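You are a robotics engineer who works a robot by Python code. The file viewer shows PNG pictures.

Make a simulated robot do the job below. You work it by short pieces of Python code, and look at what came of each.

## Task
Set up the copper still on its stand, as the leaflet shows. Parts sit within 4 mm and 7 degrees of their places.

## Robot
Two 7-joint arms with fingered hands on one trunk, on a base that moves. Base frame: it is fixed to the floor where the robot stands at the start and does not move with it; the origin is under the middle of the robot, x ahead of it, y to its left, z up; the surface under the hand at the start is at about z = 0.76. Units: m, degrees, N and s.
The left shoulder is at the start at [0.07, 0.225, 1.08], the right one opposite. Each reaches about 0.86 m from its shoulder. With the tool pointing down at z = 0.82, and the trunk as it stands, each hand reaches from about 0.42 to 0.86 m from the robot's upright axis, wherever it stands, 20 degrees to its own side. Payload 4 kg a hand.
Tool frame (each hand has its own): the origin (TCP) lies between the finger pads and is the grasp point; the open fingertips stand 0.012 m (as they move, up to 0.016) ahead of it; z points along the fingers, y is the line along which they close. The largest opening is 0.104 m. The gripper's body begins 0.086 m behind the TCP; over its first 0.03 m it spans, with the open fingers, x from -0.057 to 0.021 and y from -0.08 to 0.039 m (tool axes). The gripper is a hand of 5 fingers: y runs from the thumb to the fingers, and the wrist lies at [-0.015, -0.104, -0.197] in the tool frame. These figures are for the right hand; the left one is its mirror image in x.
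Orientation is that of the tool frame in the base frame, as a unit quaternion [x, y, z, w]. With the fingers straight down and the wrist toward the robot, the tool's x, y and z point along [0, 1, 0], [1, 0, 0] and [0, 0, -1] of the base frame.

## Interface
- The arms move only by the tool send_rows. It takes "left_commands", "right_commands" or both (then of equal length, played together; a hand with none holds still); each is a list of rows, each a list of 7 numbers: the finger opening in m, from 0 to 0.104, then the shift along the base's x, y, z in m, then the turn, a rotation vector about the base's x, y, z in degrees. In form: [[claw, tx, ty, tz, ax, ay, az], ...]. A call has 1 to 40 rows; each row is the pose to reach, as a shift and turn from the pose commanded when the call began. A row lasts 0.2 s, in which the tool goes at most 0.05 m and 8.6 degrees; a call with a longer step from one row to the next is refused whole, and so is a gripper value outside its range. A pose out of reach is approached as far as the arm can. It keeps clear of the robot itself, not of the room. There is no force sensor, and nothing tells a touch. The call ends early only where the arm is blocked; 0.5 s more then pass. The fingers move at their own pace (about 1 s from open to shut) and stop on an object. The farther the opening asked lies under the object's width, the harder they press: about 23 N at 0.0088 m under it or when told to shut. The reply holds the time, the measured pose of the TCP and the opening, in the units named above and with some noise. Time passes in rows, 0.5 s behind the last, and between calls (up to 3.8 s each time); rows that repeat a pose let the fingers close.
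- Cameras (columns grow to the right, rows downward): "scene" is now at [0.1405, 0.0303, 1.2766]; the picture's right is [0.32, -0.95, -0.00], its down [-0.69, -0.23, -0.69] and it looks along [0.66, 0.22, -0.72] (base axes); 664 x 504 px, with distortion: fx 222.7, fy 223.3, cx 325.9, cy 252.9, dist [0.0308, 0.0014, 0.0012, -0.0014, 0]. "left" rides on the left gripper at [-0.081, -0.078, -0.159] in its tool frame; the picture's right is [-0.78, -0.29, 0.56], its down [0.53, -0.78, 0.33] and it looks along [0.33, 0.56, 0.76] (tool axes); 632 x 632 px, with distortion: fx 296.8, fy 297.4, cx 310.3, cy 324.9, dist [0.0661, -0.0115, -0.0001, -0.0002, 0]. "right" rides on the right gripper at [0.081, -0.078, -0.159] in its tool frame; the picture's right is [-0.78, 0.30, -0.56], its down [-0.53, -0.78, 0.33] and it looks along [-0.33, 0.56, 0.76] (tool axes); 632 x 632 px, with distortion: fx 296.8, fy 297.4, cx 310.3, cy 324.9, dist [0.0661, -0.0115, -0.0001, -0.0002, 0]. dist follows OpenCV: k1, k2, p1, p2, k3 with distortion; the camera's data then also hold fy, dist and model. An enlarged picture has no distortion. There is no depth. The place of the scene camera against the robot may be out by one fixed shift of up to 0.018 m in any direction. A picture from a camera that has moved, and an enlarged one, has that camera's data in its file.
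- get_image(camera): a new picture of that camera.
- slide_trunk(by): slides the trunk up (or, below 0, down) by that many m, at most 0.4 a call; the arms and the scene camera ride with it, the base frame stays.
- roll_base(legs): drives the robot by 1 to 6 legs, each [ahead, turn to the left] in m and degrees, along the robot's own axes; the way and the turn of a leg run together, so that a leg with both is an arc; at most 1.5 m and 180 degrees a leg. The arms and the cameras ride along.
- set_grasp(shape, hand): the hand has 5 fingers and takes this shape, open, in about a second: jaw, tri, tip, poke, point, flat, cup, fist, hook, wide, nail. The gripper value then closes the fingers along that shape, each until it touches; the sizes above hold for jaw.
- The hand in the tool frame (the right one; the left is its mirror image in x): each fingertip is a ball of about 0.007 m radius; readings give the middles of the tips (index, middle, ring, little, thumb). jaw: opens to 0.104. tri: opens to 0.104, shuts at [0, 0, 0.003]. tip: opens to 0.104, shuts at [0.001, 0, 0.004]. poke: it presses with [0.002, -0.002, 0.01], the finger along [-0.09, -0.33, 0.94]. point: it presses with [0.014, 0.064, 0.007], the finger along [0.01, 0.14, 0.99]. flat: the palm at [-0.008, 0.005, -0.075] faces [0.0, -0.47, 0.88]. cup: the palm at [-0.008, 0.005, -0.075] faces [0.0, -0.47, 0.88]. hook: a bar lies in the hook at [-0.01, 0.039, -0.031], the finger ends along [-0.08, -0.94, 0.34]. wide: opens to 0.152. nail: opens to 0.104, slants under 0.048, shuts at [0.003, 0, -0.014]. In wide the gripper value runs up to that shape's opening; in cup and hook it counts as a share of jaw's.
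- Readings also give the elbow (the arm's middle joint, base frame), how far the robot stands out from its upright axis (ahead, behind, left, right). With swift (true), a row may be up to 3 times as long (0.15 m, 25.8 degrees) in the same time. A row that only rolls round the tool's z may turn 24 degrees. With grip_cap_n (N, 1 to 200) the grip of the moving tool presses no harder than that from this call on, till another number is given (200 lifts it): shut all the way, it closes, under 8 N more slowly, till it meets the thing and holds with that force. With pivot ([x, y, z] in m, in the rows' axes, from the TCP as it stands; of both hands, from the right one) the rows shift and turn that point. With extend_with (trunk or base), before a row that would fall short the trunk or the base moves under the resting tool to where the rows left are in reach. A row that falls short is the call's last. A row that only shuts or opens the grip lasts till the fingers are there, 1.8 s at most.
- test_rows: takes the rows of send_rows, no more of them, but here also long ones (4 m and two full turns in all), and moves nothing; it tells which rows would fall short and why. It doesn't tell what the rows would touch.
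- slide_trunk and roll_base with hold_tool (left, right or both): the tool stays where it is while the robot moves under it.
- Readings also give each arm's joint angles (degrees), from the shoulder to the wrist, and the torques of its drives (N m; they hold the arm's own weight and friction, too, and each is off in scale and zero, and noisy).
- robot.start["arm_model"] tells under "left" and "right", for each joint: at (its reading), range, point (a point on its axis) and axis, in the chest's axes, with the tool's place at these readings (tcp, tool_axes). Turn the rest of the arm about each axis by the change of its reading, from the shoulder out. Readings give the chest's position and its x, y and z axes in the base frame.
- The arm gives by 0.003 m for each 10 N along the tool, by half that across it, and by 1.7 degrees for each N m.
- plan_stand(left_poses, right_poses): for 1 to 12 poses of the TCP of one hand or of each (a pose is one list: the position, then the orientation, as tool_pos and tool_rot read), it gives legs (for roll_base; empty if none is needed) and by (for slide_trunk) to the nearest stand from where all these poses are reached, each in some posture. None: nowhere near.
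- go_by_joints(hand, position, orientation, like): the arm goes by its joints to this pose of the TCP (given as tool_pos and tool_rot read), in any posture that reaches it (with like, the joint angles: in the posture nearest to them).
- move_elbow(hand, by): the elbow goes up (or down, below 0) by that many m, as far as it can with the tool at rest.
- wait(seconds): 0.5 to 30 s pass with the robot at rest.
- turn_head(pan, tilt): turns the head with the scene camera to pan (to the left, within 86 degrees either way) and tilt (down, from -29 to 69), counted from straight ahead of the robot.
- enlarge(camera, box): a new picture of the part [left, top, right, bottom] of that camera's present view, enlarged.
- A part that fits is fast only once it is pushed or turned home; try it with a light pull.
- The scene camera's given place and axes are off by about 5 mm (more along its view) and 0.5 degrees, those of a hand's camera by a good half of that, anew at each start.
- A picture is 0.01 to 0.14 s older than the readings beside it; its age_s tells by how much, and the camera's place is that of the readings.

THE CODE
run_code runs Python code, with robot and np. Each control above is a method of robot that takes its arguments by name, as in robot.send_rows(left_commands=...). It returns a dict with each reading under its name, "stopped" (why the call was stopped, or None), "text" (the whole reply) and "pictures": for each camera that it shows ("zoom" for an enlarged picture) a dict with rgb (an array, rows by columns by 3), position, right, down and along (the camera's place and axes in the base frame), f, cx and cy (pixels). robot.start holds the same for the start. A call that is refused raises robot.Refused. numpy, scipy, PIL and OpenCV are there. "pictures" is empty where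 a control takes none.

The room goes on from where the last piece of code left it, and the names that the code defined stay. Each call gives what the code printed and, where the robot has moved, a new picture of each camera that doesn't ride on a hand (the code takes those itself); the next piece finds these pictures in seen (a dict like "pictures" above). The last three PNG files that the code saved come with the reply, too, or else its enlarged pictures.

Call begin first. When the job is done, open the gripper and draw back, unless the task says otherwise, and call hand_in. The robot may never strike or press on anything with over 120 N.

Request:
begin()

```text
The code runs in /workdir/runs/start0.
clock: 0.0
left_tool_pos: [0.507, 0.2272, 1.161]
left_tool_rot: [0.707, 0.707, 0.0, -0.001]
left_finger_gap: 0.1038
left_shape: jaw
left_fingertips: [[-0.0055, 0.0581, 0.0032], [0.011, 0.0593, 0.0037], [0.0266, 0.0601, 0.0002], [0.0427, 0.0573, -0.0188], [-0.0002, -0.0586, 0.0016]]
left_joint angles: [99.9, 43.2, -48.1, 102.1, 74.1, -115.2, 48.1]
left_joint torques: [13.88, -1.1, 5.37, -1.8, -0.5, 0.52, 0.09]
left_elbow: [0.3138, 0.4402, 1.1343]
right_tool_pos: [0.5033, -0.2524, 1.0767]
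right_tool_rot: [0.707, 0.707, -0.001, 0.0]
right_finger_gap: 0.1039
right_shape: jaw
right_fingertips: [[0.0057, 0.0581, 0.0031], [-0.011, 0.0588, 0.0048], [-0.0277, 0.0589, -0.0004], [-0.043, 0.057, -0.0195], [-0.0004, -0.0586, 0.0025]]
right_joint angles: [78.2, 46.6, -34.2, 113.6, 65.2, -115.2, 45.4]
right_joint torques: [14.82, 1.25, 5.15, 1.84, -0.62, 0.5, -0.18]
right_elbow: [0.3032, -0.4578, 1.0475]
trunk travel left (down, up): [-0.575, 0.365]
robot x, y, heading: [-0.0028, 0.0007, -0.1]
stands out: [0.582, 0.27, 0.521, 0.538]
chest position: [-0.0003, -0.0004, 1.08]
chest axes: [[1.0, 0.0, -0.0002], [0.0, 1.0, 0.0], [0.0002, 0.0, 1.0]]
head pan, tilt: [18.6, 46.3]
at 0 s; pictures: scene
```

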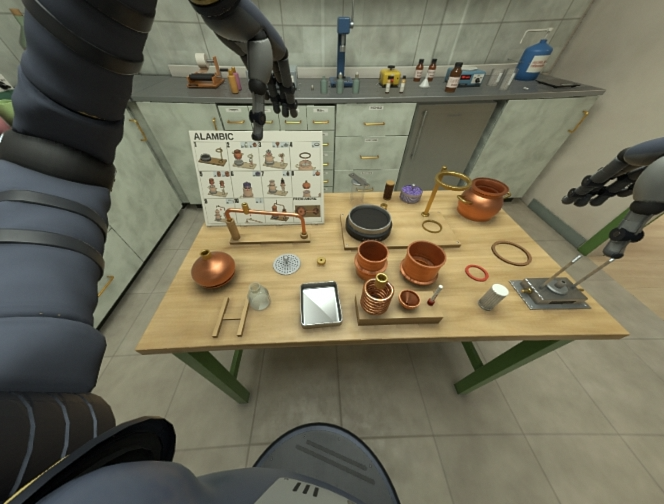

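```python
print(robot.start.keys())
r=robot.enlarge(camera="scene", box=[180,120,335,235])
print(r['text'])
print({k:v for k,v in r['pictures']['zoom'].items() if k!='rgb'})
print(r['pictures']['zoom']['rgb'].shape)
print(robot.start['arm_model'])
```

```text
dict_keys(['stopped', 'text', 'clock', 'left_tool_pos', 'left_tool_rot', 'left_finger_gap', 'left_shape', 'left_fingertips', 'left_joint angles', 'left_joint torques', 'left_elbow', 'right_tool_pos', 'right_tool_rot', 'right_finger_gap', 'right_shape', 'right_fingertips', 'right_joint angles', 'right_joint torques', 'right_elbow', 'trunk travel left (down, up)', 'robot x, y, heading', 'stands out', 'chest position', 'chest axes', 'head pan, tilt', 'pictures', 'arm_model'])
4.35 times; it has an f, cx and cy of its own
{'position': array([0.1405, 0.0303, 1.2766]), 'right': array([ 3.184e-01, -9.480e-01, -1.000e-04]), 'down': array([-0.6852, -0.2301, -0.691 ]), 'along': array([ 0.655 ,  0.2201, -0.7228]), 'f': 967.7, 'cx': 624.2, 'cy': 576.0, 'age_s': 0.024}
(504, 664, 3)
{'left': {'at': [99.9, 43.15, -48.08, 102.08, 74.05, -115.17, 48.15], 'range': [[-66.0, 170.0], [-23.0, 147.0], [-147.0, 147.0], [2.0, 144.0], [-164.0, 164.0], [-115.0, 115.0], [-172.0, 172.0]], 'point': [[0.0698, 0.155, 0.0001], [0.0698, 0.225, 0.0001], [0.141, 0.2927, 0.0125], [0.3147, 0.4398, 0.0564], [0.3529, 0.3841, 0.1317], [0.4009, 0.242, 0.2799], [0.4339, 0.2421, 0.236]], 'axis': [[0.0, -1.0, 0.0], [-0.1721, 0.0, 0.9851], [-0.7187, -0.6839, -0.1255], [0.5782, -0.4874, -0.6543], [-0.2274, 0.6739, -0.703], [-0.5946, -0.6678, -0.4478], [-0.6013, -0.0004, 0.799]], 'slides': [False, False, False, False, False, False, False], 'tcp': [0.5052, 0.2271, 0.0826], 'tool_axes': [[-0.0008, 1.0, -0.0001], [1.0, 0.0008, -0.0006], [-0.0006, -0.0001, -1.0]]},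 'right': {'at': [78.18, 46.57, -34.16, 113.55, 65.25, -115.17, 45.37], 'range': [[-66.0, 170.0], [-23.0, 147.0], [-147.0, 147.0], [2.0, 144.0], [-164.0, 164.0], [-115.0, 115.0], [-172.0, 172.0]], 'point': [[0.0698, -0.155, 0.0001], [0.0698, -0.225, 0.0001], [0.1364, -0.2969, -0.0138], [0.3032, -0.4569, -0.0318], [0.3451, -0.4033, 0.0431], [0.3983, -0.2675, 0.1953], [0.4314, -0.2675, 0.1514]], 'axis': [[0.0, -1.0, 0.0], [-0.2046, 0.0, -0.9788], [0.6729, -0.7262, -0.1407], [-0.4733, -0.5689, 0.6725], [0.2521, 0.644, 0.7223], [0.5683, -0.7027, 0.4282], [0.6017, -0.0001, -0.7987]], 'slides': [False, False, False, False, False, False, False], 'tcp': [0.5027, -0.2525, -0.0019], 'tool_axes': [[0.0003, 1.0, 0.0001], [1.0, -0.0003, -0.0002], [-0.0002, 0.0001, -1.0]]}}
at 0 s; pictures: 002_zoom.png
```

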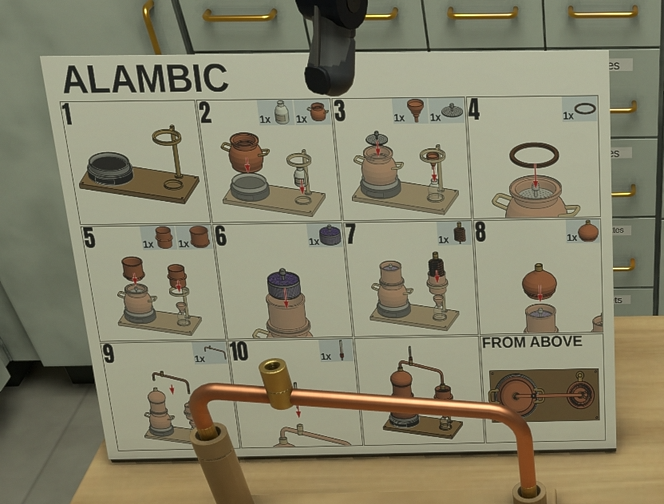

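```python
from PIL import Image
import cv2
def zoom(cam, box, name=None, scale=1):
    r=robot.enlarge(camera=cam, box=[int(b) for b in box])
    p=r['pictures']['zoom']
    if name:
        im=Image.fromarray(p['rgb'])
        if scale!=1: im=im.resize((int(im.width*scale),int(im.height*scale)),Image.LANCZOS)
        im.save(name)
    return p
zoom('scene',[190,138,265,195],'a.png',1.6)
zoom('scene',[255,138,330,195],'b.png',1.6)
zoom('scene',[200,172,330,232],'c.png',1.6)
```

```text
at 0 s; pictures: a.png, b.png, c.png
```

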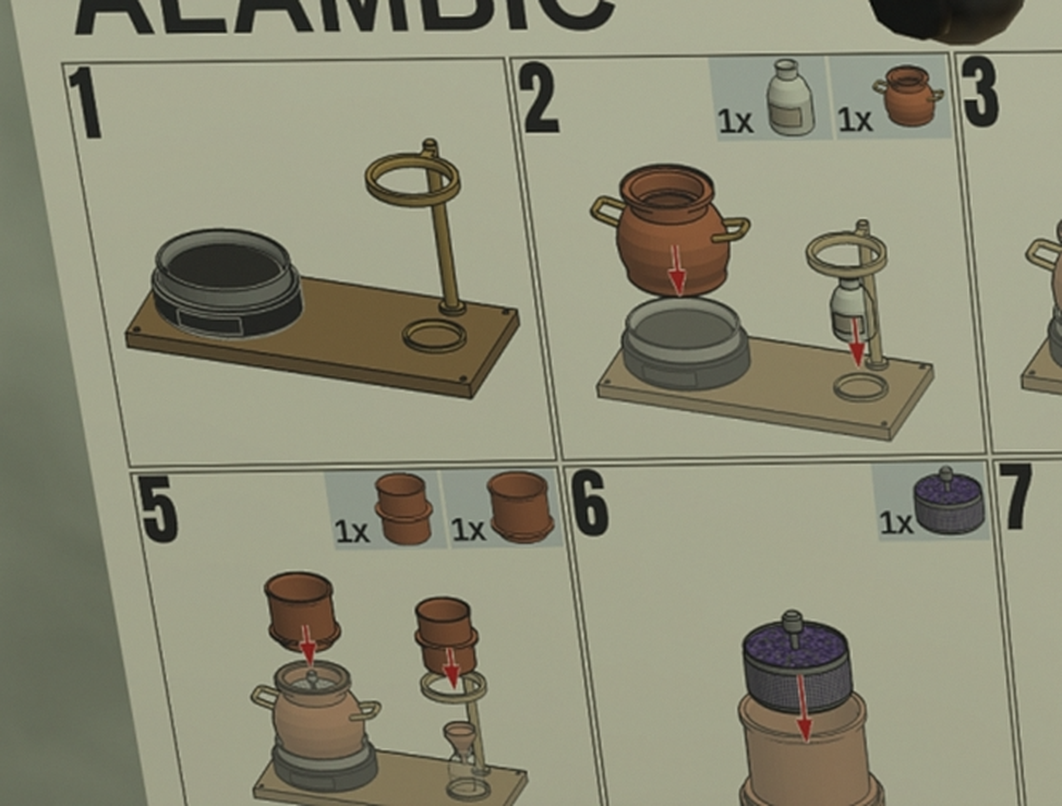

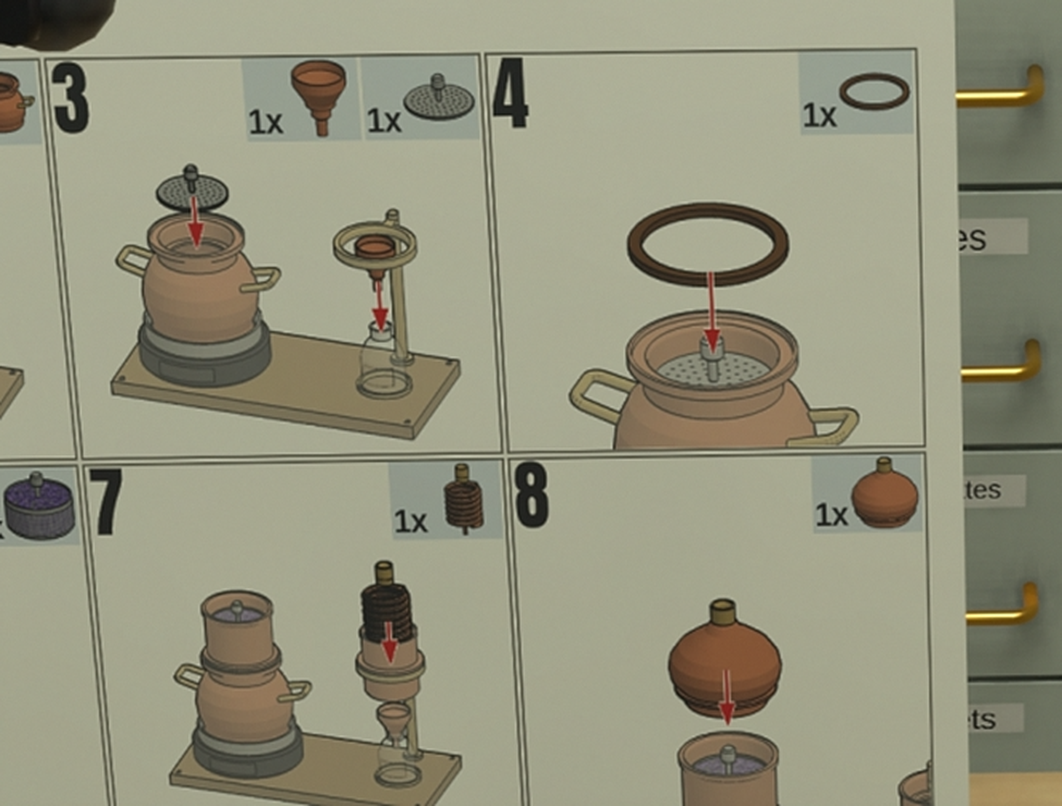

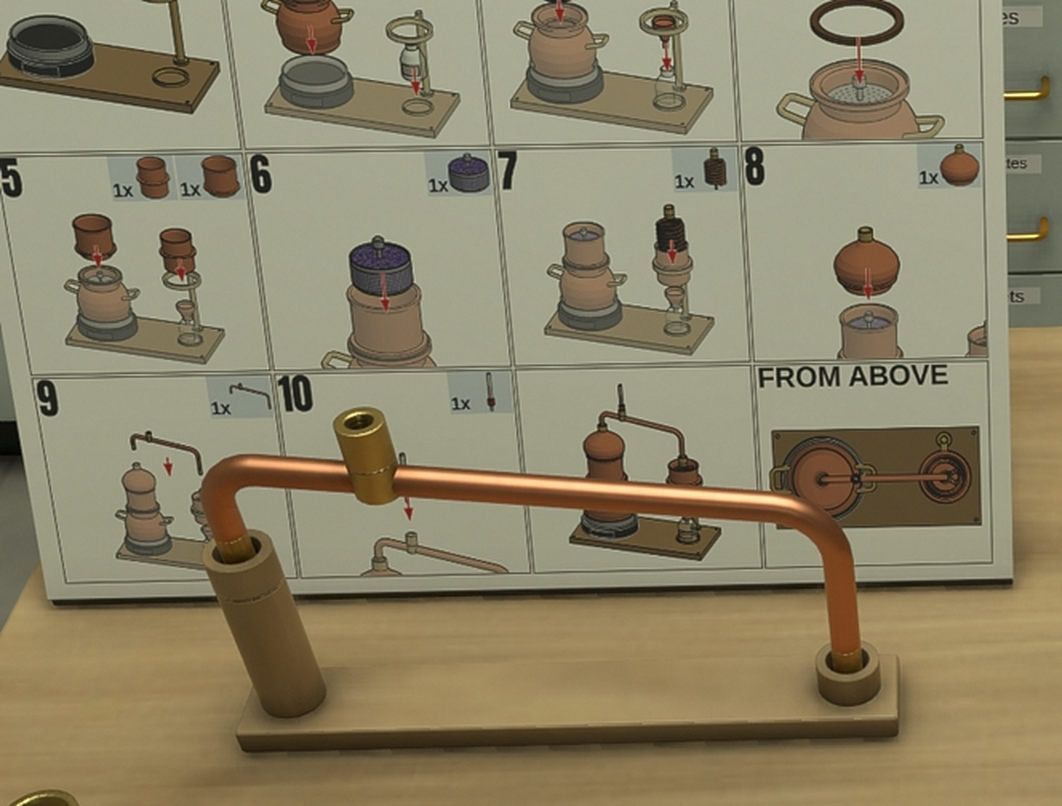

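```python
zoom('scene',[180,230,350,350],'a.png',1.6)
zoom('scene',[335,230,480,335],'b.png',1.6)
zoom('scene',[335,150,515,255],'c.png',1.6)
```

```text
at 0 s; pictures: a.png, b.png, c.png
```

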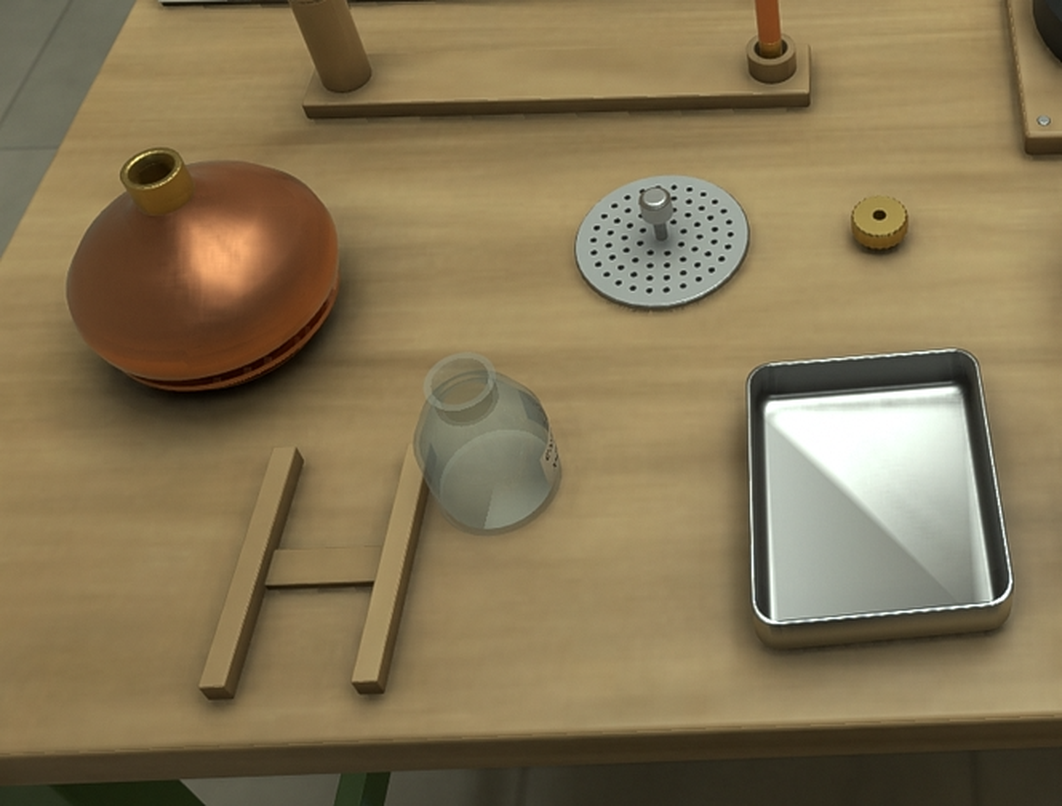

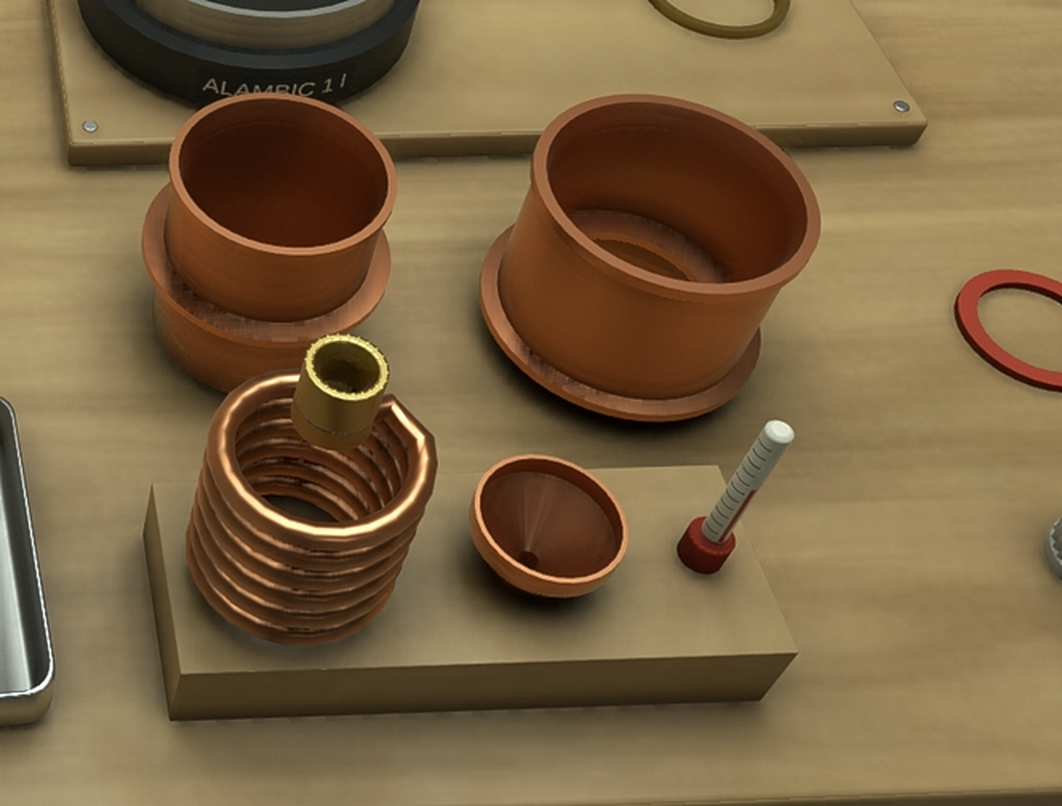

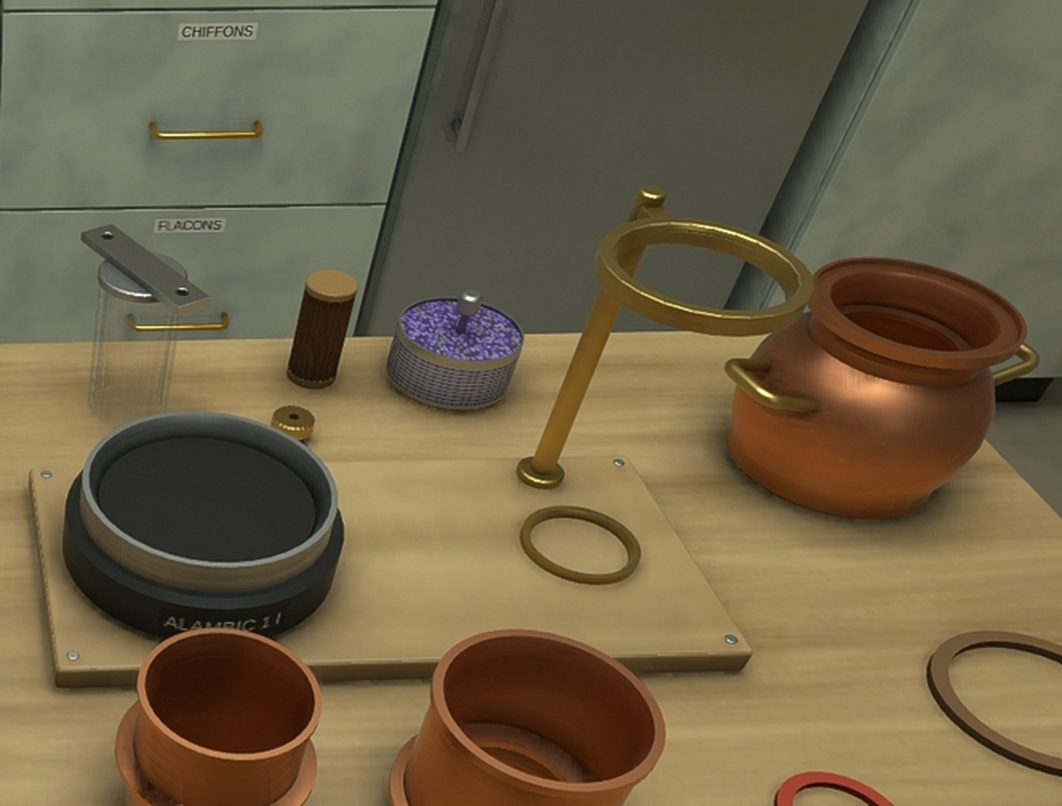

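```python
zoom('scene',[450,225,620,335],'a.png',1.6)
zoom('scene',[255,195,330,230],'b.png',1.6)
zoom('scene',[200,195,275,230],'c.png',1.6)
```

```text
at 0 s; pictures: a.png, b.png, c.png
```

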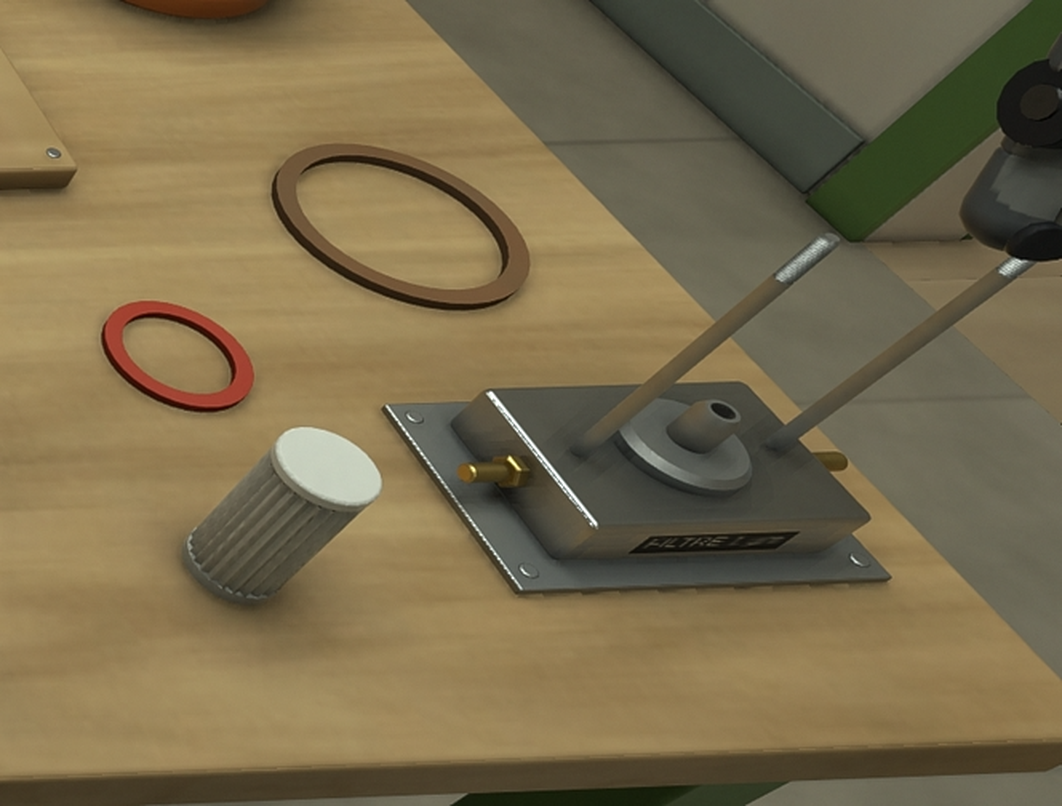

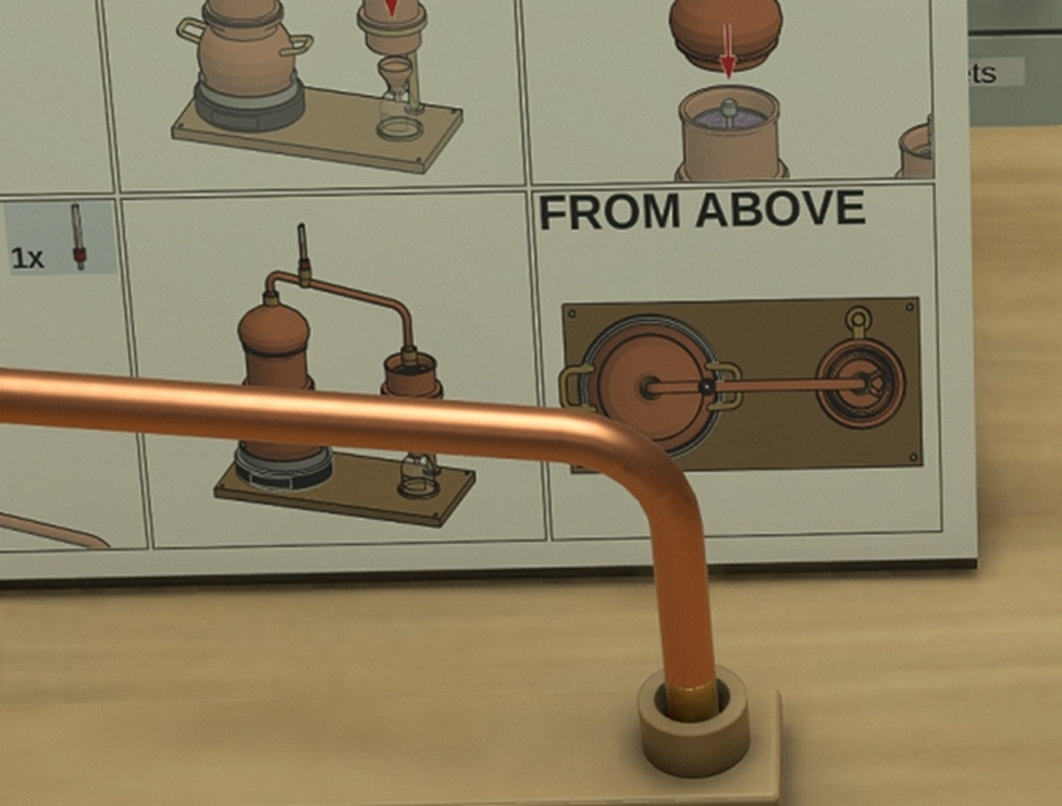

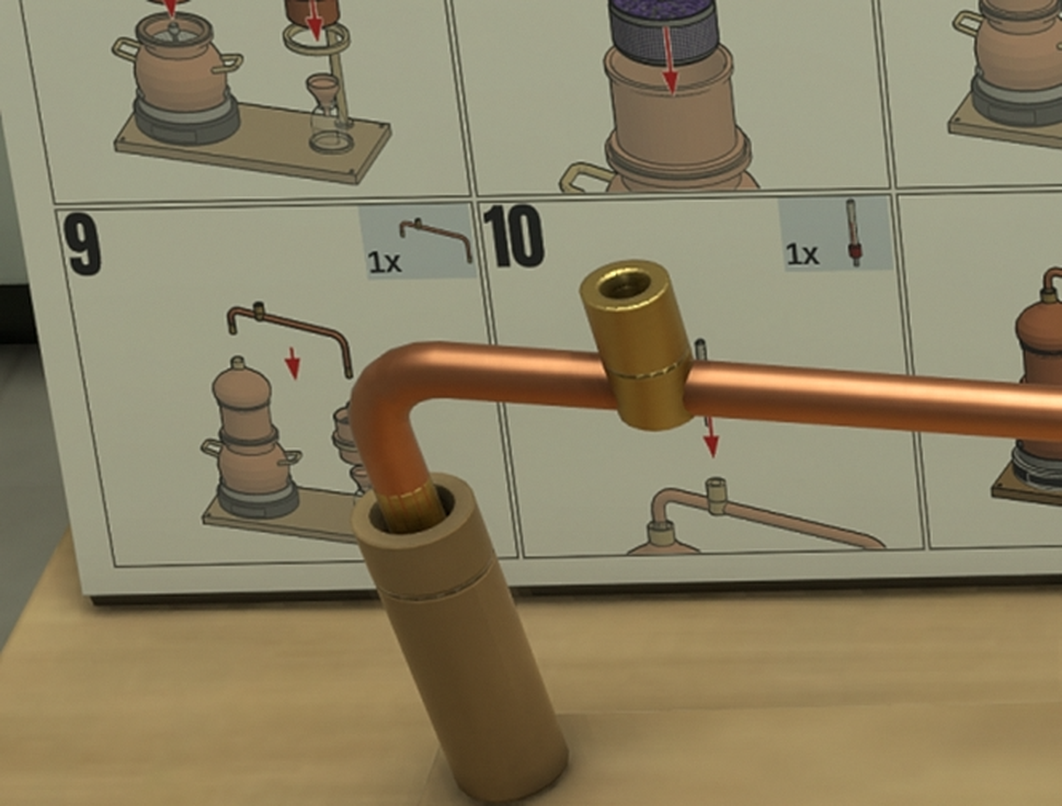

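```python
from scipy.spatial.transform import Rotation as Rot
from scipy.optimize import least_squares
np.set_printoptions(precision=4, suppress=True, linewidth=160)
p0=robot.start['pictures']['scene']
print({k:v for k,v in p0.items() if k!='rgb'})
def Kd(p):
    K=np.array([[p['f'],0,p['cx']],[0,p.get('fy',p['f']),p['cy']],[0,0,1.]])
    d=np.array(p.get('dist',[0,0,0,0,0]),float)
    return K,d
def Rc(p):
    R=np.array([p['right'],p['down'],p['along']],float).T
    u,s,vt=np.linalg.svd(R); return u@vt
def ray(p,uv):
    K,d=Kd(p)
    n=cv2.undistortPoints(np.array(uv,float).reshape(-1,1,2),K,d).reshape(-1,2)
    v=np.c_[n,np.ones(len(n))]@Rc(p).T
    v/=np.linalg.norm(v,axis=1)[:,None]
    return v if np.ndim(uv)>1 else v[0]
def onz(p,uv,z):
    v=ray(p,uv); o=np.array(p['position'])
    t=(z-o[2])/v[...,2]
    return o+v*np.asarray(t)[...,None]
def proj(p,X):
    K,d=Kd(p); X=np.array(X,float)
    c=(X.reshape(-1,3)-p['position'])@Rc(p)
    uv,_=cv2.projectPoints(c,np.zeros(3),np.zeros(3),K,d)
    uv=uv.reshape(-1,2)
    return uv if X.ndim>1 else uv[0]
def tri(obs):
    A=np.zeros((3,3));b=np.zeros(3)
    for p,uv in obs:
        v=ray(p,uv);M=np.eye(3)-np.outer(v,v);A+=M;b+=M@p['position']
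    X=np.linalg.solve(A,b)
    return X,[np.round(proj(p,X)-uv,1) for p,uv in obs]
for n,uv in dict(tFL=(137,349),tFR=(629,335),tBR=(503,191),tBL=(190,203),dome=(214,277),bottle=(260,303),sieve=(287,265),cond=(372,271),col=(420,272),coil=(376,308),funnel=(409,305),thermo=(430,305),ring=(511,253),pot=(476,213),basket=(410,198),heater=(368,232),bring=(432,227),post=(427,215),pipeL=(236,240),pipeR=(305,237),bFL=(342,250),bFR=(461,246)).items():
    print(n,onz(p0,uv,0.76))
```

```text
{'position': array([0.1405, 0.0303, 1.2766]), 'right': array([ 0.3184, -0.948 , -0.0001]), 'down': array([-0.6852, -0.2301, -0.691 ]), 'along': array([ 0.655 ,  0.2201, -0.7228]), 'f': 222.7, 'cx': 325.9, 'cy': 252.9, 'fy': 223.3, 'dist': array([ 0.0308,  0.0014,  0.0012, -0.0014,  0.    ]), 'model': 'radial', 'age_s': 0.024}
tFL [0.1956 0.4921 0.76  ]
tFR [ 0.5856 -0.5511  0.76  ]
tBR [ 1.1951 -0.4124  0.76  ]
tBL [0.6977 0.7922 0.76  ]
dome [0.4153 0.4629 0.76  ]
bottle [0.3812 0.294  0.76  ]
sieve [0.5228 0.2837 0.76  ]
cond [0.5819 0.0339 0.76  ]
col [ 0.6236 -0.1008  0.76  ]
coil [0.4634 0.0019 0.76  ]
funnel [ 0.5    -0.0781  0.76  ]
thermo [ 0.5177 -0.1296  0.76  ]
ring [ 0.7948 -0.3657  0.76  ]
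pot [ 0.9907 -0.2886  0.76  ]
basket [ 1.0202 -0.0445  0.76  ]
heater [0.7522 0.0793 0.76  ]
bring [ 0.8517 -0.1325  0.76  ]
post [ 0.9202 -0.114   0.76  ]
pipeL [0.5692 0.4943 0.76  ]
pipeR [0.6573 0.2798 0.76  ]
bFL [0.6376 0.1421 0.76  ]
bFR [ 0.7796 -0.2222  0.76  ]
at 0 s; pictures: none, as the robot has not moved
```

```python
import time, os
def save(p,name,scale=1):
    im=Image.fromarray(p['rgb'] if isinstance(p,dict) else p)
    if scale!=1: im=im.resize((int(im.width*scale),int(im.height*scale)),Image.LANCZOS)
    im.save(name)
def img(cam):
    r=robot.get_image(camera=cam); return r['pictures'][cam]
r=robot.get_image(camera='left'); print(r['text']); print(r.keys())
pl=r['pictures']['left']; pr=img('right')
save(pl,'a.png',1.5); save(pr,'b.png',1.5)
print({k:v for k,v in pl.items() if k!='rgb'})
print(os.cpu_count())
```

```text
taken
dict_keys(['stopped', 'text', 'taken', 'pictures'])
{'position': array([0.429 , 0.1461, 1.3211]), 'right': array([-0.2968, -0.7761, -0.5563]), 'down': array([-0.7772,  0.5348, -0.3315]), 'along': array([ 0.5548,  0.334 , -0.7619]), 'f': 296.8, 'cx': 310.3, 'cy': 324.9, 'fy': 297.4, 'dist': array([ 0.0661, -0.0115, -0.0001, -0.0002,  0.    ]), 'model': 'radial', 'age_s': 0.047}
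2
at 0 s; pictures: a.png, b.png
```

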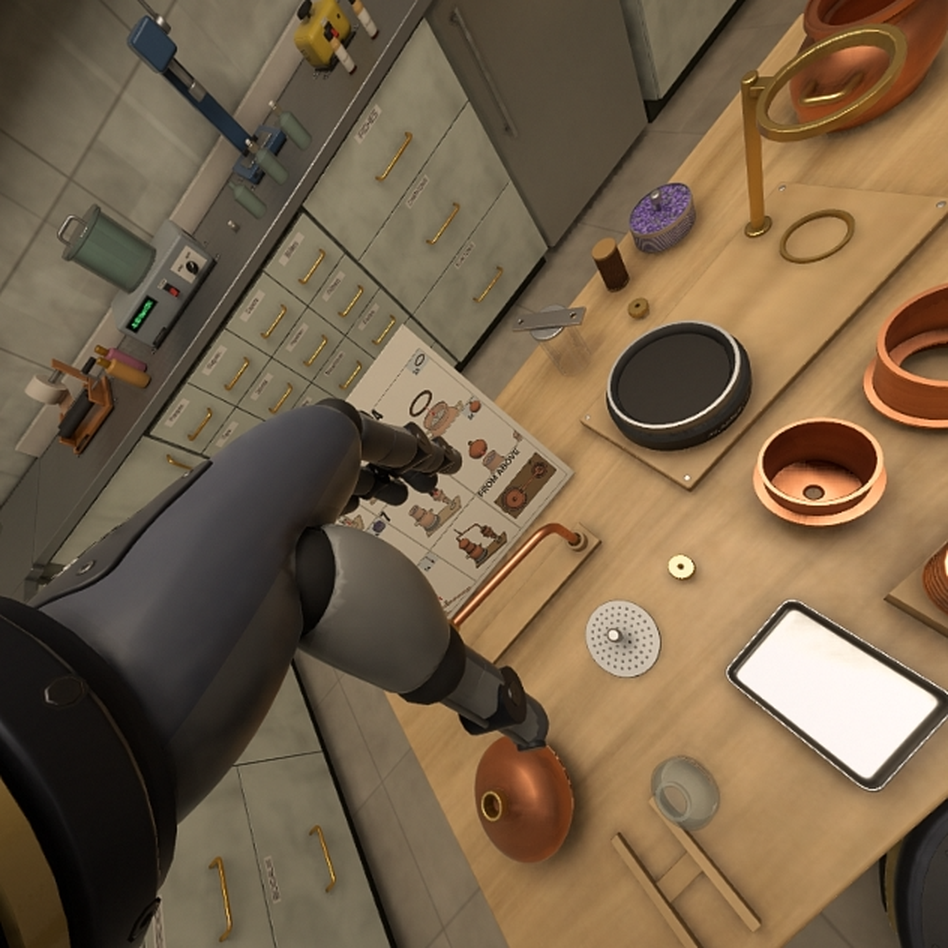

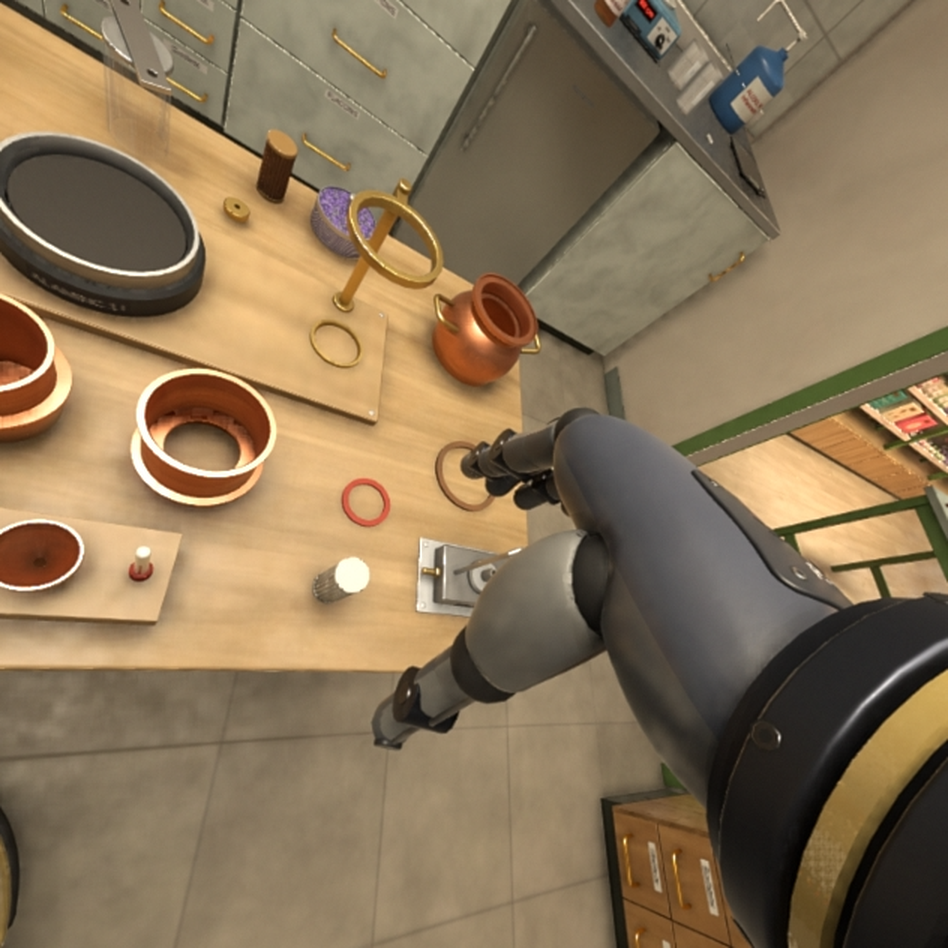

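```python
V={}
V['s0']=p0; V['l0']=pl; V['r0']=pr
r=robot.turn_head(pan=-70,tilt=55); print(r['text']); save(r['pictures']['scene'],'a.png')
r=robot.turn_head(pan=80,tilt=55); save(r['pictures']['scene'],'b.png')
r=robot.turn_head(pan=0,tilt=50); print(r['text']); V['s1']=r['pictures']['scene']
print({k:v for k,v in V['s1'].items() if k!='rgb'})
```

```text
clock: 2.0
left_tool_pos: [0.507, 0.2272, 1.161]
left_tool_rot: [0.707, 0.707, 0.0, -0.001]
left_finger_gap: 0.1038
left_shape: jaw
left_fingertips: [[-0.0055, 0.0581, 0.0032], [0.011, 0.0593, 0.0037], [0.0266, 0.0601, 0.0002], [0.0427, 0.0573, -0.0188], [-0.0002, -0.0586, 0.0016]]
left_joint angles: [99.9, 43.1, -48.1, 102.1, 74.1, -115.2, 48.1]
left_joint torques: [14.34, -0.58, 5.21, -1.15, -0.51, 0.45, 0.01]
left_elbow: [0.3138, 0.4402, 1.1343]
right_tool_pos: [0.5033, -0.2524, 1.0767]
right_tool_rot: [0.707, 0.707, -0.001, 0.0]
right_finger_gap: 0.1039
right_shape: jaw
right_fingertips: [[0.0057, 0.0581, 0.0031], [-0.011, 0.0588, 0.0048], [-0.0277, 0.0589, -0.0004], [-0.043, 0.057, -0.0195], [-0.0004, -0.0586, 0.0025]]
right_joint angles: [78.2, 46.6, -34.2, 113.6, 65.2, -115.2, 45.4]
right_joint torques: [14.81, 1.51, 5.65, 1.31, -0.59, 0.44, -0.11]
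right_elbow: [0.3032, -0.4578, 1.0475]
trunk travel left (down, up): [-0.575, 0.365]
robot x, y, heading: [-0.0028, 0.0007, -0.1]
stands out: [0.582, 0.27, 0.521, 0.538]
chest position: [-0.0003, -0.0004, 1.08]
chest axes: [[1.0, 0.0, -0.0002], [0.0, 1.0, 0.0], [0.0002, 0.0, 1.0]]
head pan, tilt: [-70.0, 55.0]
Traceback (most recent call last):
  File "code7", line 3, in <module>
    r=robot.turn_head(pan=-70,tilt=55); print(r['text']); save(r['pictures']['scene'],'a.png')
                                                               ~~~~~~~~~~~~~^^^^^^^^^
KeyError: 'scene'
at 2 s; pictures: scene
```

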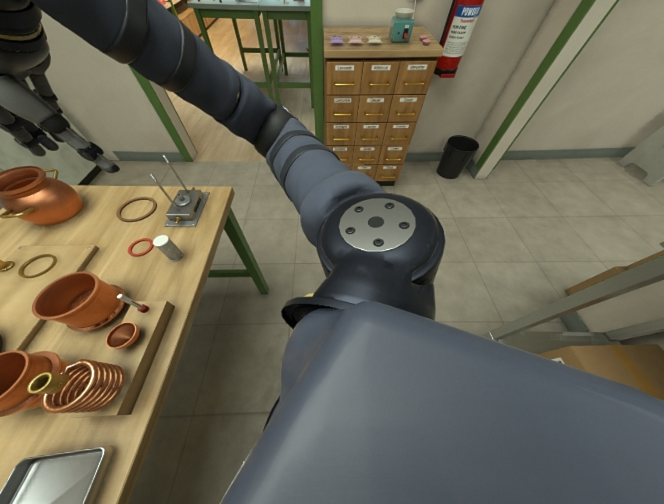

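```python
def head(pan,tilt):
    robot.turn_head(pan=pan,tilt=tilt); return img('scene')
V['sR']=head(-86,40); save(V['sR'],'a.png',1.4)
V['sL']=head(86,45); save(V['sL'],'b.png',1.4)
V['s1']=head(0,50)
for k in ['sR','sL','s1']: print({k:v for k,v in V[k].items() if k!='rgb'})
```

```text
{'position': array([ 0.0575, -0.1012,  1.2872]), 'right': array([-0.9974, -0.072 ,  0.0002]), 'down': array([-0.0465,  0.6426, -0.7648]), 'along': array([ 0.0549, -0.7628, -0.6443]), 'f': 222.7, 'cx': 325.9, 'cy': 252.9, 'fy': 223.3, 'dist': array([ 0.0308,  0.0014,  0.0012, -0.0014,  0.    ]), 'model': 'radial', 'age_s': 0.04}
{'position': array([0.0572, 0.0964, 1.2789]), 'right': array([ 0.9974, -0.0722, -0.0002]), 'down': array([-0.0511, -0.7042, -0.7082]), 'along': array([ 0.051 ,  0.7063, -0.706 ]), 'f': 222.7, 'cx': 325.9, 'cy': 252.9, 'fy': 223.3, 'dist': array([ 0.0308,  0.0014,  0.0012, -0.0014,  0.    ]), 'model': 'radial', 'age_s': 0.037}
{'position': array([ 0.141 , -0.0001,  1.2705]), 'right': array([-0.0009, -1.    ,  0.    ]), 'down': array([-0.7666,  0.0007, -0.6422]), 'along': array([ 0.6422, -0.0005, -0.7666]), 'f': 222.7, 'cx': 325.9, 'cy': 252.9, 'fy': 223.3, 'dist': array([ 0.0308,  0.0014,  0.0012, -0.0014,  0.    ]), 'model': 'radial', 'age_s': 0.035}
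at 8 s; pictures: scene, a.png, b.png
```

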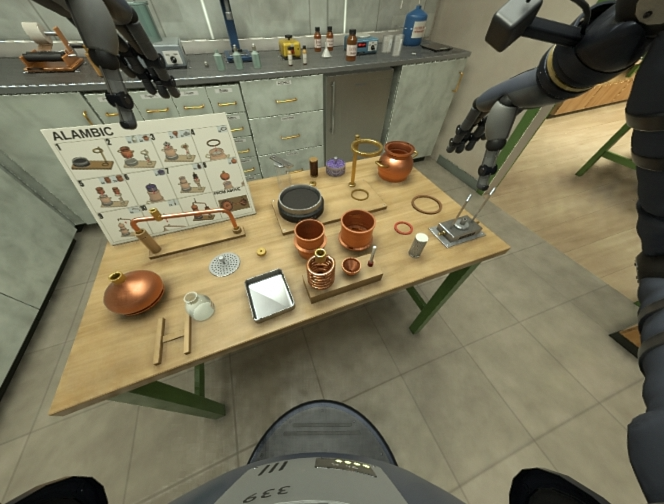

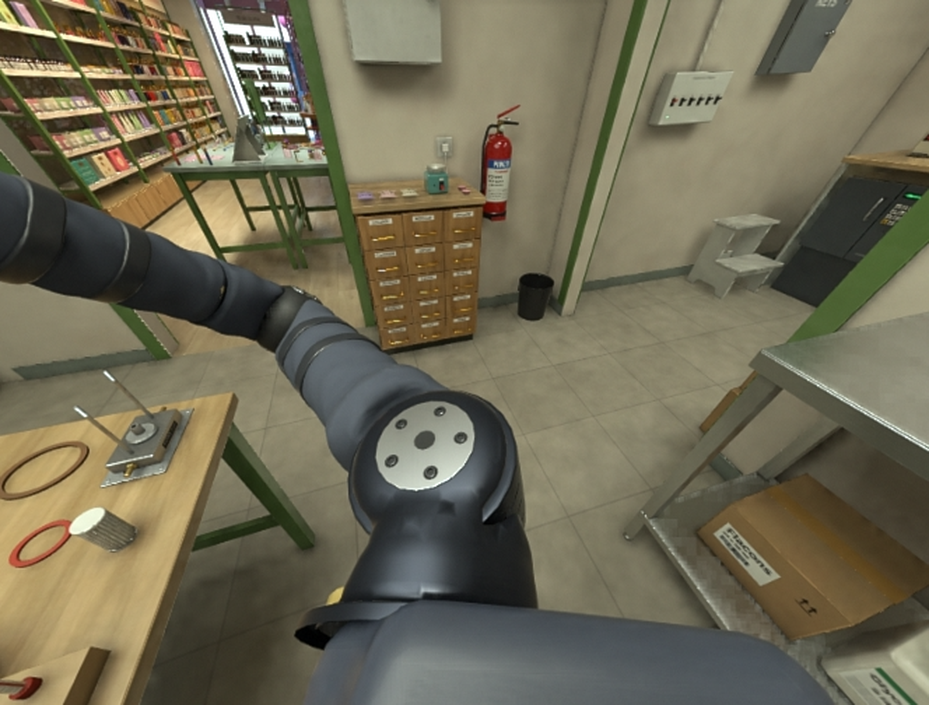

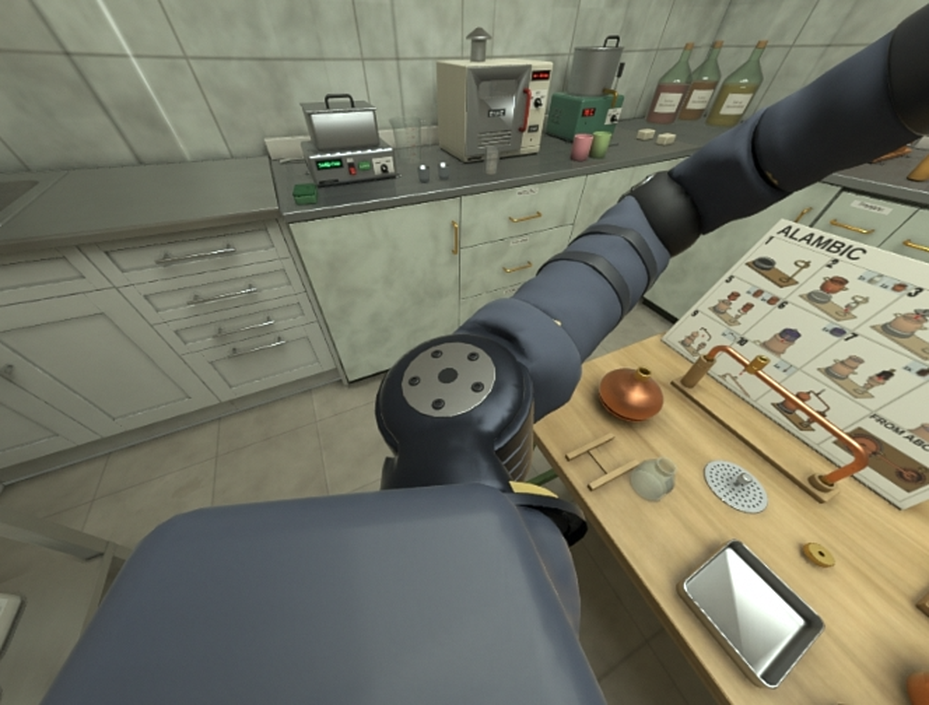

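```python
TH=np.radians(20.5)
RT=Rot.from_euler('z',TH).as_matrix()   # table->base
def T2B(p): return np.array(p,float)@RT.T
def B2T(p): return np.array(p,float)@RT
print('steel leg',B2T(onz(V['sR'],(630/1.4,538/1.4),0)), 'corner',B2T(onz(V['sR'],(752/1.4,360/1.4),0.88)))
print('table leg R',B2T(onz(V['s1'],(412,333),0)),'L',B2T(onz(V['s1'],(225,415),0)))
S=dict(robot.start)
LOG=[]
def upd(r):
    for k,v in r.items():
        if k not in('pictures',): S[k]=v
    if r.get('stopped'): print('STOPPED:',r['stopped'])
    return r
def pose(h):
    return np.array(S[h+'_tool_pos'],float), Rot.from_quat(S[h+'_tool_rot']).as_matrix()
PICS=[]
def snap(cam,tag=None):
    p=dict(img(cam)); p['cam']=cam; p['S']={k:v for k,v in S.items() if k not in('pictures','arm_model','text')}
    p['id']=len(PICS); p['tag']=tag; PICS.append(p); return p
def head(pan,tilt):
    upd(robot.turn_head(pan=pan,tilt=tilt))
def show(h=None):
    for hh in (['left','right'] if h is None else [h]):
        p,R=pose(hh)
        print(hh,'T',B2T(p),'z',B2T(R[:,2]).round(3),'y',B2T(R[:,1]).round(3),'gap',S[hh+'_finger_gap'],'q',S[hh+'_joint angles'],'elb',B2T(S[hh+'_elbow']).round(3))
    b=S['robot x, y, heading']; print('base T',B2T([b[0],b[1],0])[:2],round(b[2]-20.5,1),'chest z',S['chest position'][2],'clock',S['clock'])
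upd(robot.wait(seconds=0.5))
for c in ['scene','left','right']: snap(c)
head(18.6,46.3); snap('scene')
r=upd(robot.slide_trunk(by=0.12)); print(r['text'])
for c in ['scene','left','right']: snap(c)
show()
```

```text
steel leg [-0.7365 -0.3798  0.    ] corner [-0.6638 -0.4009  0.88  ]
table leg R [ 0.4021 -0.6742  0.    ] L [0.3905 0.3439 0.    ]
clock: 12.1
left_tool_pos: [0.5061, 0.2268, 1.2818]
left_tool_rot: [0.707, 0.708, 0.0, -0.001]
left_finger_gap: 0.1038
left_shape: jaw
left_fingertips: [[-0.0055, 0.0581, 0.0032], [0.011, 0.0593, 0.0037], [0.0266, 0.0601, 0.0002], [0.0427, 0.0573, -0.0188], [-0.0002, -0.0586, 0.0016]]
left_joint angles: [99.5, 43.2, -47.8, 102.4, 73.9, -115.2, 48.2]
left_joint torques: [14.38, -0.95, 5.35, -1.56, -0.47, 0.4, -0.02]
left_elbow: [0.3143, 0.4394, 1.256]
right_tool_pos: [0.5036, -0.2534, 1.1969]
right_tool_rot: [0.708, 0.706, -0.001, -0.001]
right_finger_gap: 0.1039
right_shape: jaw
right_fingertips: [[0.0057, 0.0581, 0.0031], [-0.011, 0.0588, 0.0048], [-0.0277, 0.0589, -0.0004], [-0.043, 0.057, -0.0195], [-0.0004, -0.0586, 0.0025]]
right_joint angles: [77.7, 46.7, -33.9, 113.8, 65.1, -115.1, 45.3]
right_joint torques: [14.65, 0.83, 5.77, 1.18, -0.56, 0.37, -0.21]
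right_elbow: [0.3024, -0.4562, 1.1679]
trunk travel left (down, up): [-0.695, 0.245]
robot x, y, heading: [-0.0028, 0.0007, -0.1]
stands out: [0.582, 0.27, 0.521, 0.538]
chest position: [-0.0001, -0.0005, 1.2007]
chest axes: [[1.0, 0.0, -0.0006], [0.0, 1.0, 0.0], [0.0006, 0.0, 1.0]]
head pan, tilt: [18.7, 46.3]
left T [0.5535 0.0352 1.2818] z [-0.001  0.002 -1.   ] y [ 0.937 -0.349 -0.001] gap 0.1038 q [99.5, 43.2, -47.8, 102.4, 73.9, -115.2, 48.2] elb [0.448 0.302 1.256]
right T [ 0.383  -0.4137  1.1969] z [-0.003  0.001 -1.   ] y [ 0.936 -0.353 -0.003] gap 0.1039 q [77.7, 46.7, -33.9, 113.8, 65.1, -115.1, 45.3] elb [ 0.123 -0.533  1.168]
base T [-0.0024  0.0016] -20.6 chest z 1.2007 clock 12.1
at 12 s; pictures: scene
```

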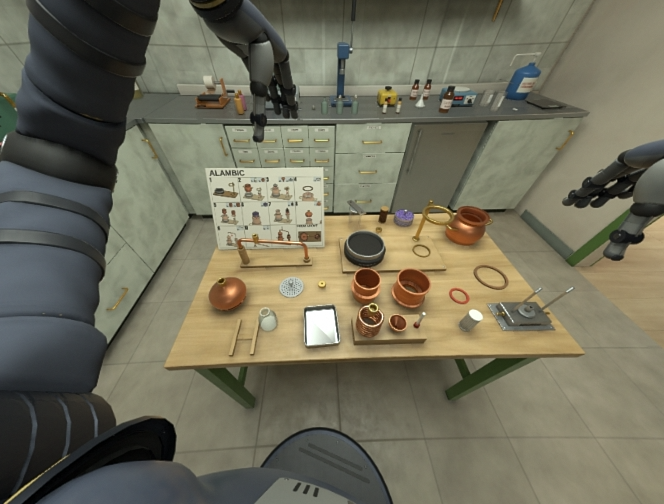

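```python
r=upd(robot.roll_base(legs=[[0,-62],[0.2,0],[0,82.5]])); print(r['text'])
head(0,50)
for c in ['scene','left','right']: snap(c)
show()
save(PICS[-2],'a.png');save(PICS[-1],'b.png')
```

```text
clock: 20.0
left_tool_pos: [0.483, 0.2209, 1.2821]
left_tool_rot: [0.563, 0.827, 0.0, -0.001]
left_finger_gap: 0.1038
left_shape: jaw
left_fingertips: [[-0.0055, 0.0581, 0.0032], [0.011, 0.0593, 0.0037], [0.0266, 0.0601, 0.0002], [0.0427, 0.0573, -0.0188], [-0.0002, -0.0586, 0.0016]]
left_joint angles: [99.5, 43.1, -47.8, 102.3, 73.8, -115.3, 48.2]
left_joint torques: [14.53, -1.06, 5.37, -1.6, -0.54, 0.46, 0.09]
left_elbow: [0.2289, 0.3473, 1.2573]
right_tool_pos: [0.6562, -0.2261, 1.1984]
right_tool_rot: [0.562, 0.827, 0.0, 0.0]
right_finger_gap: 0.1037
right_shape: jaw
right_fingertips: [[0.0057, 0.0581, 0.0031], [-0.011, 0.0588, 0.0048], [-0.0277, 0.0589, -0.0004], [-0.043, 0.057, -0.0195], [-0.0004, -0.0586, 0.0025]]
right_joint angles: [77.9, 46.5, -34.0, 113.7, 65.1, -115.2, 45.3]
right_joint torques: [13.81, 1.46, 5.66, 1.68, -0.62, 0.56, -0.12]
right_elbow: [0.5455, -0.4885, 1.171]
trunk travel left (down, up): [-0.696, 0.244]
robot x, y, heading: [0.0942, -0.1742, 21.4]
stands out: [0.582, 0.27, 0.52, 0.538]
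chest position: [0.0971, -0.1751, 1.2008]
chest axes: [[0.9298, 0.3681, -0.0002], [-0.3681, 0.9298, 0.0005], [0.0003, -0.0004, 1.0]]
head pan, tilt: [18.7, 46.3]
left T [0.5299 0.0379 1.2821] z [-0.001  0.002 -1.   ] y [ 1.     0.018 -0.001] gap 0.1038 q [99.5, 43.1, -47.8, 102.3, 73.8, -115.3, 48.2] elb [0.336 0.245 1.257]
right T [ 0.5353 -0.4415  1.1985] z [ 0.002  0.001 -1.   ] y [1.    0.018 0.002] gap 0.1037 q [77.9, 46.5, -34.0, 113.7, 65.1, -115.2, 45.3] elb [ 0.338 -0.648  1.168]
base T [ 0.0272 -0.1962] 0.8 chest z 1.2008 clock 21.2
at 21 s; pictures: scene, a.png, b.png
```

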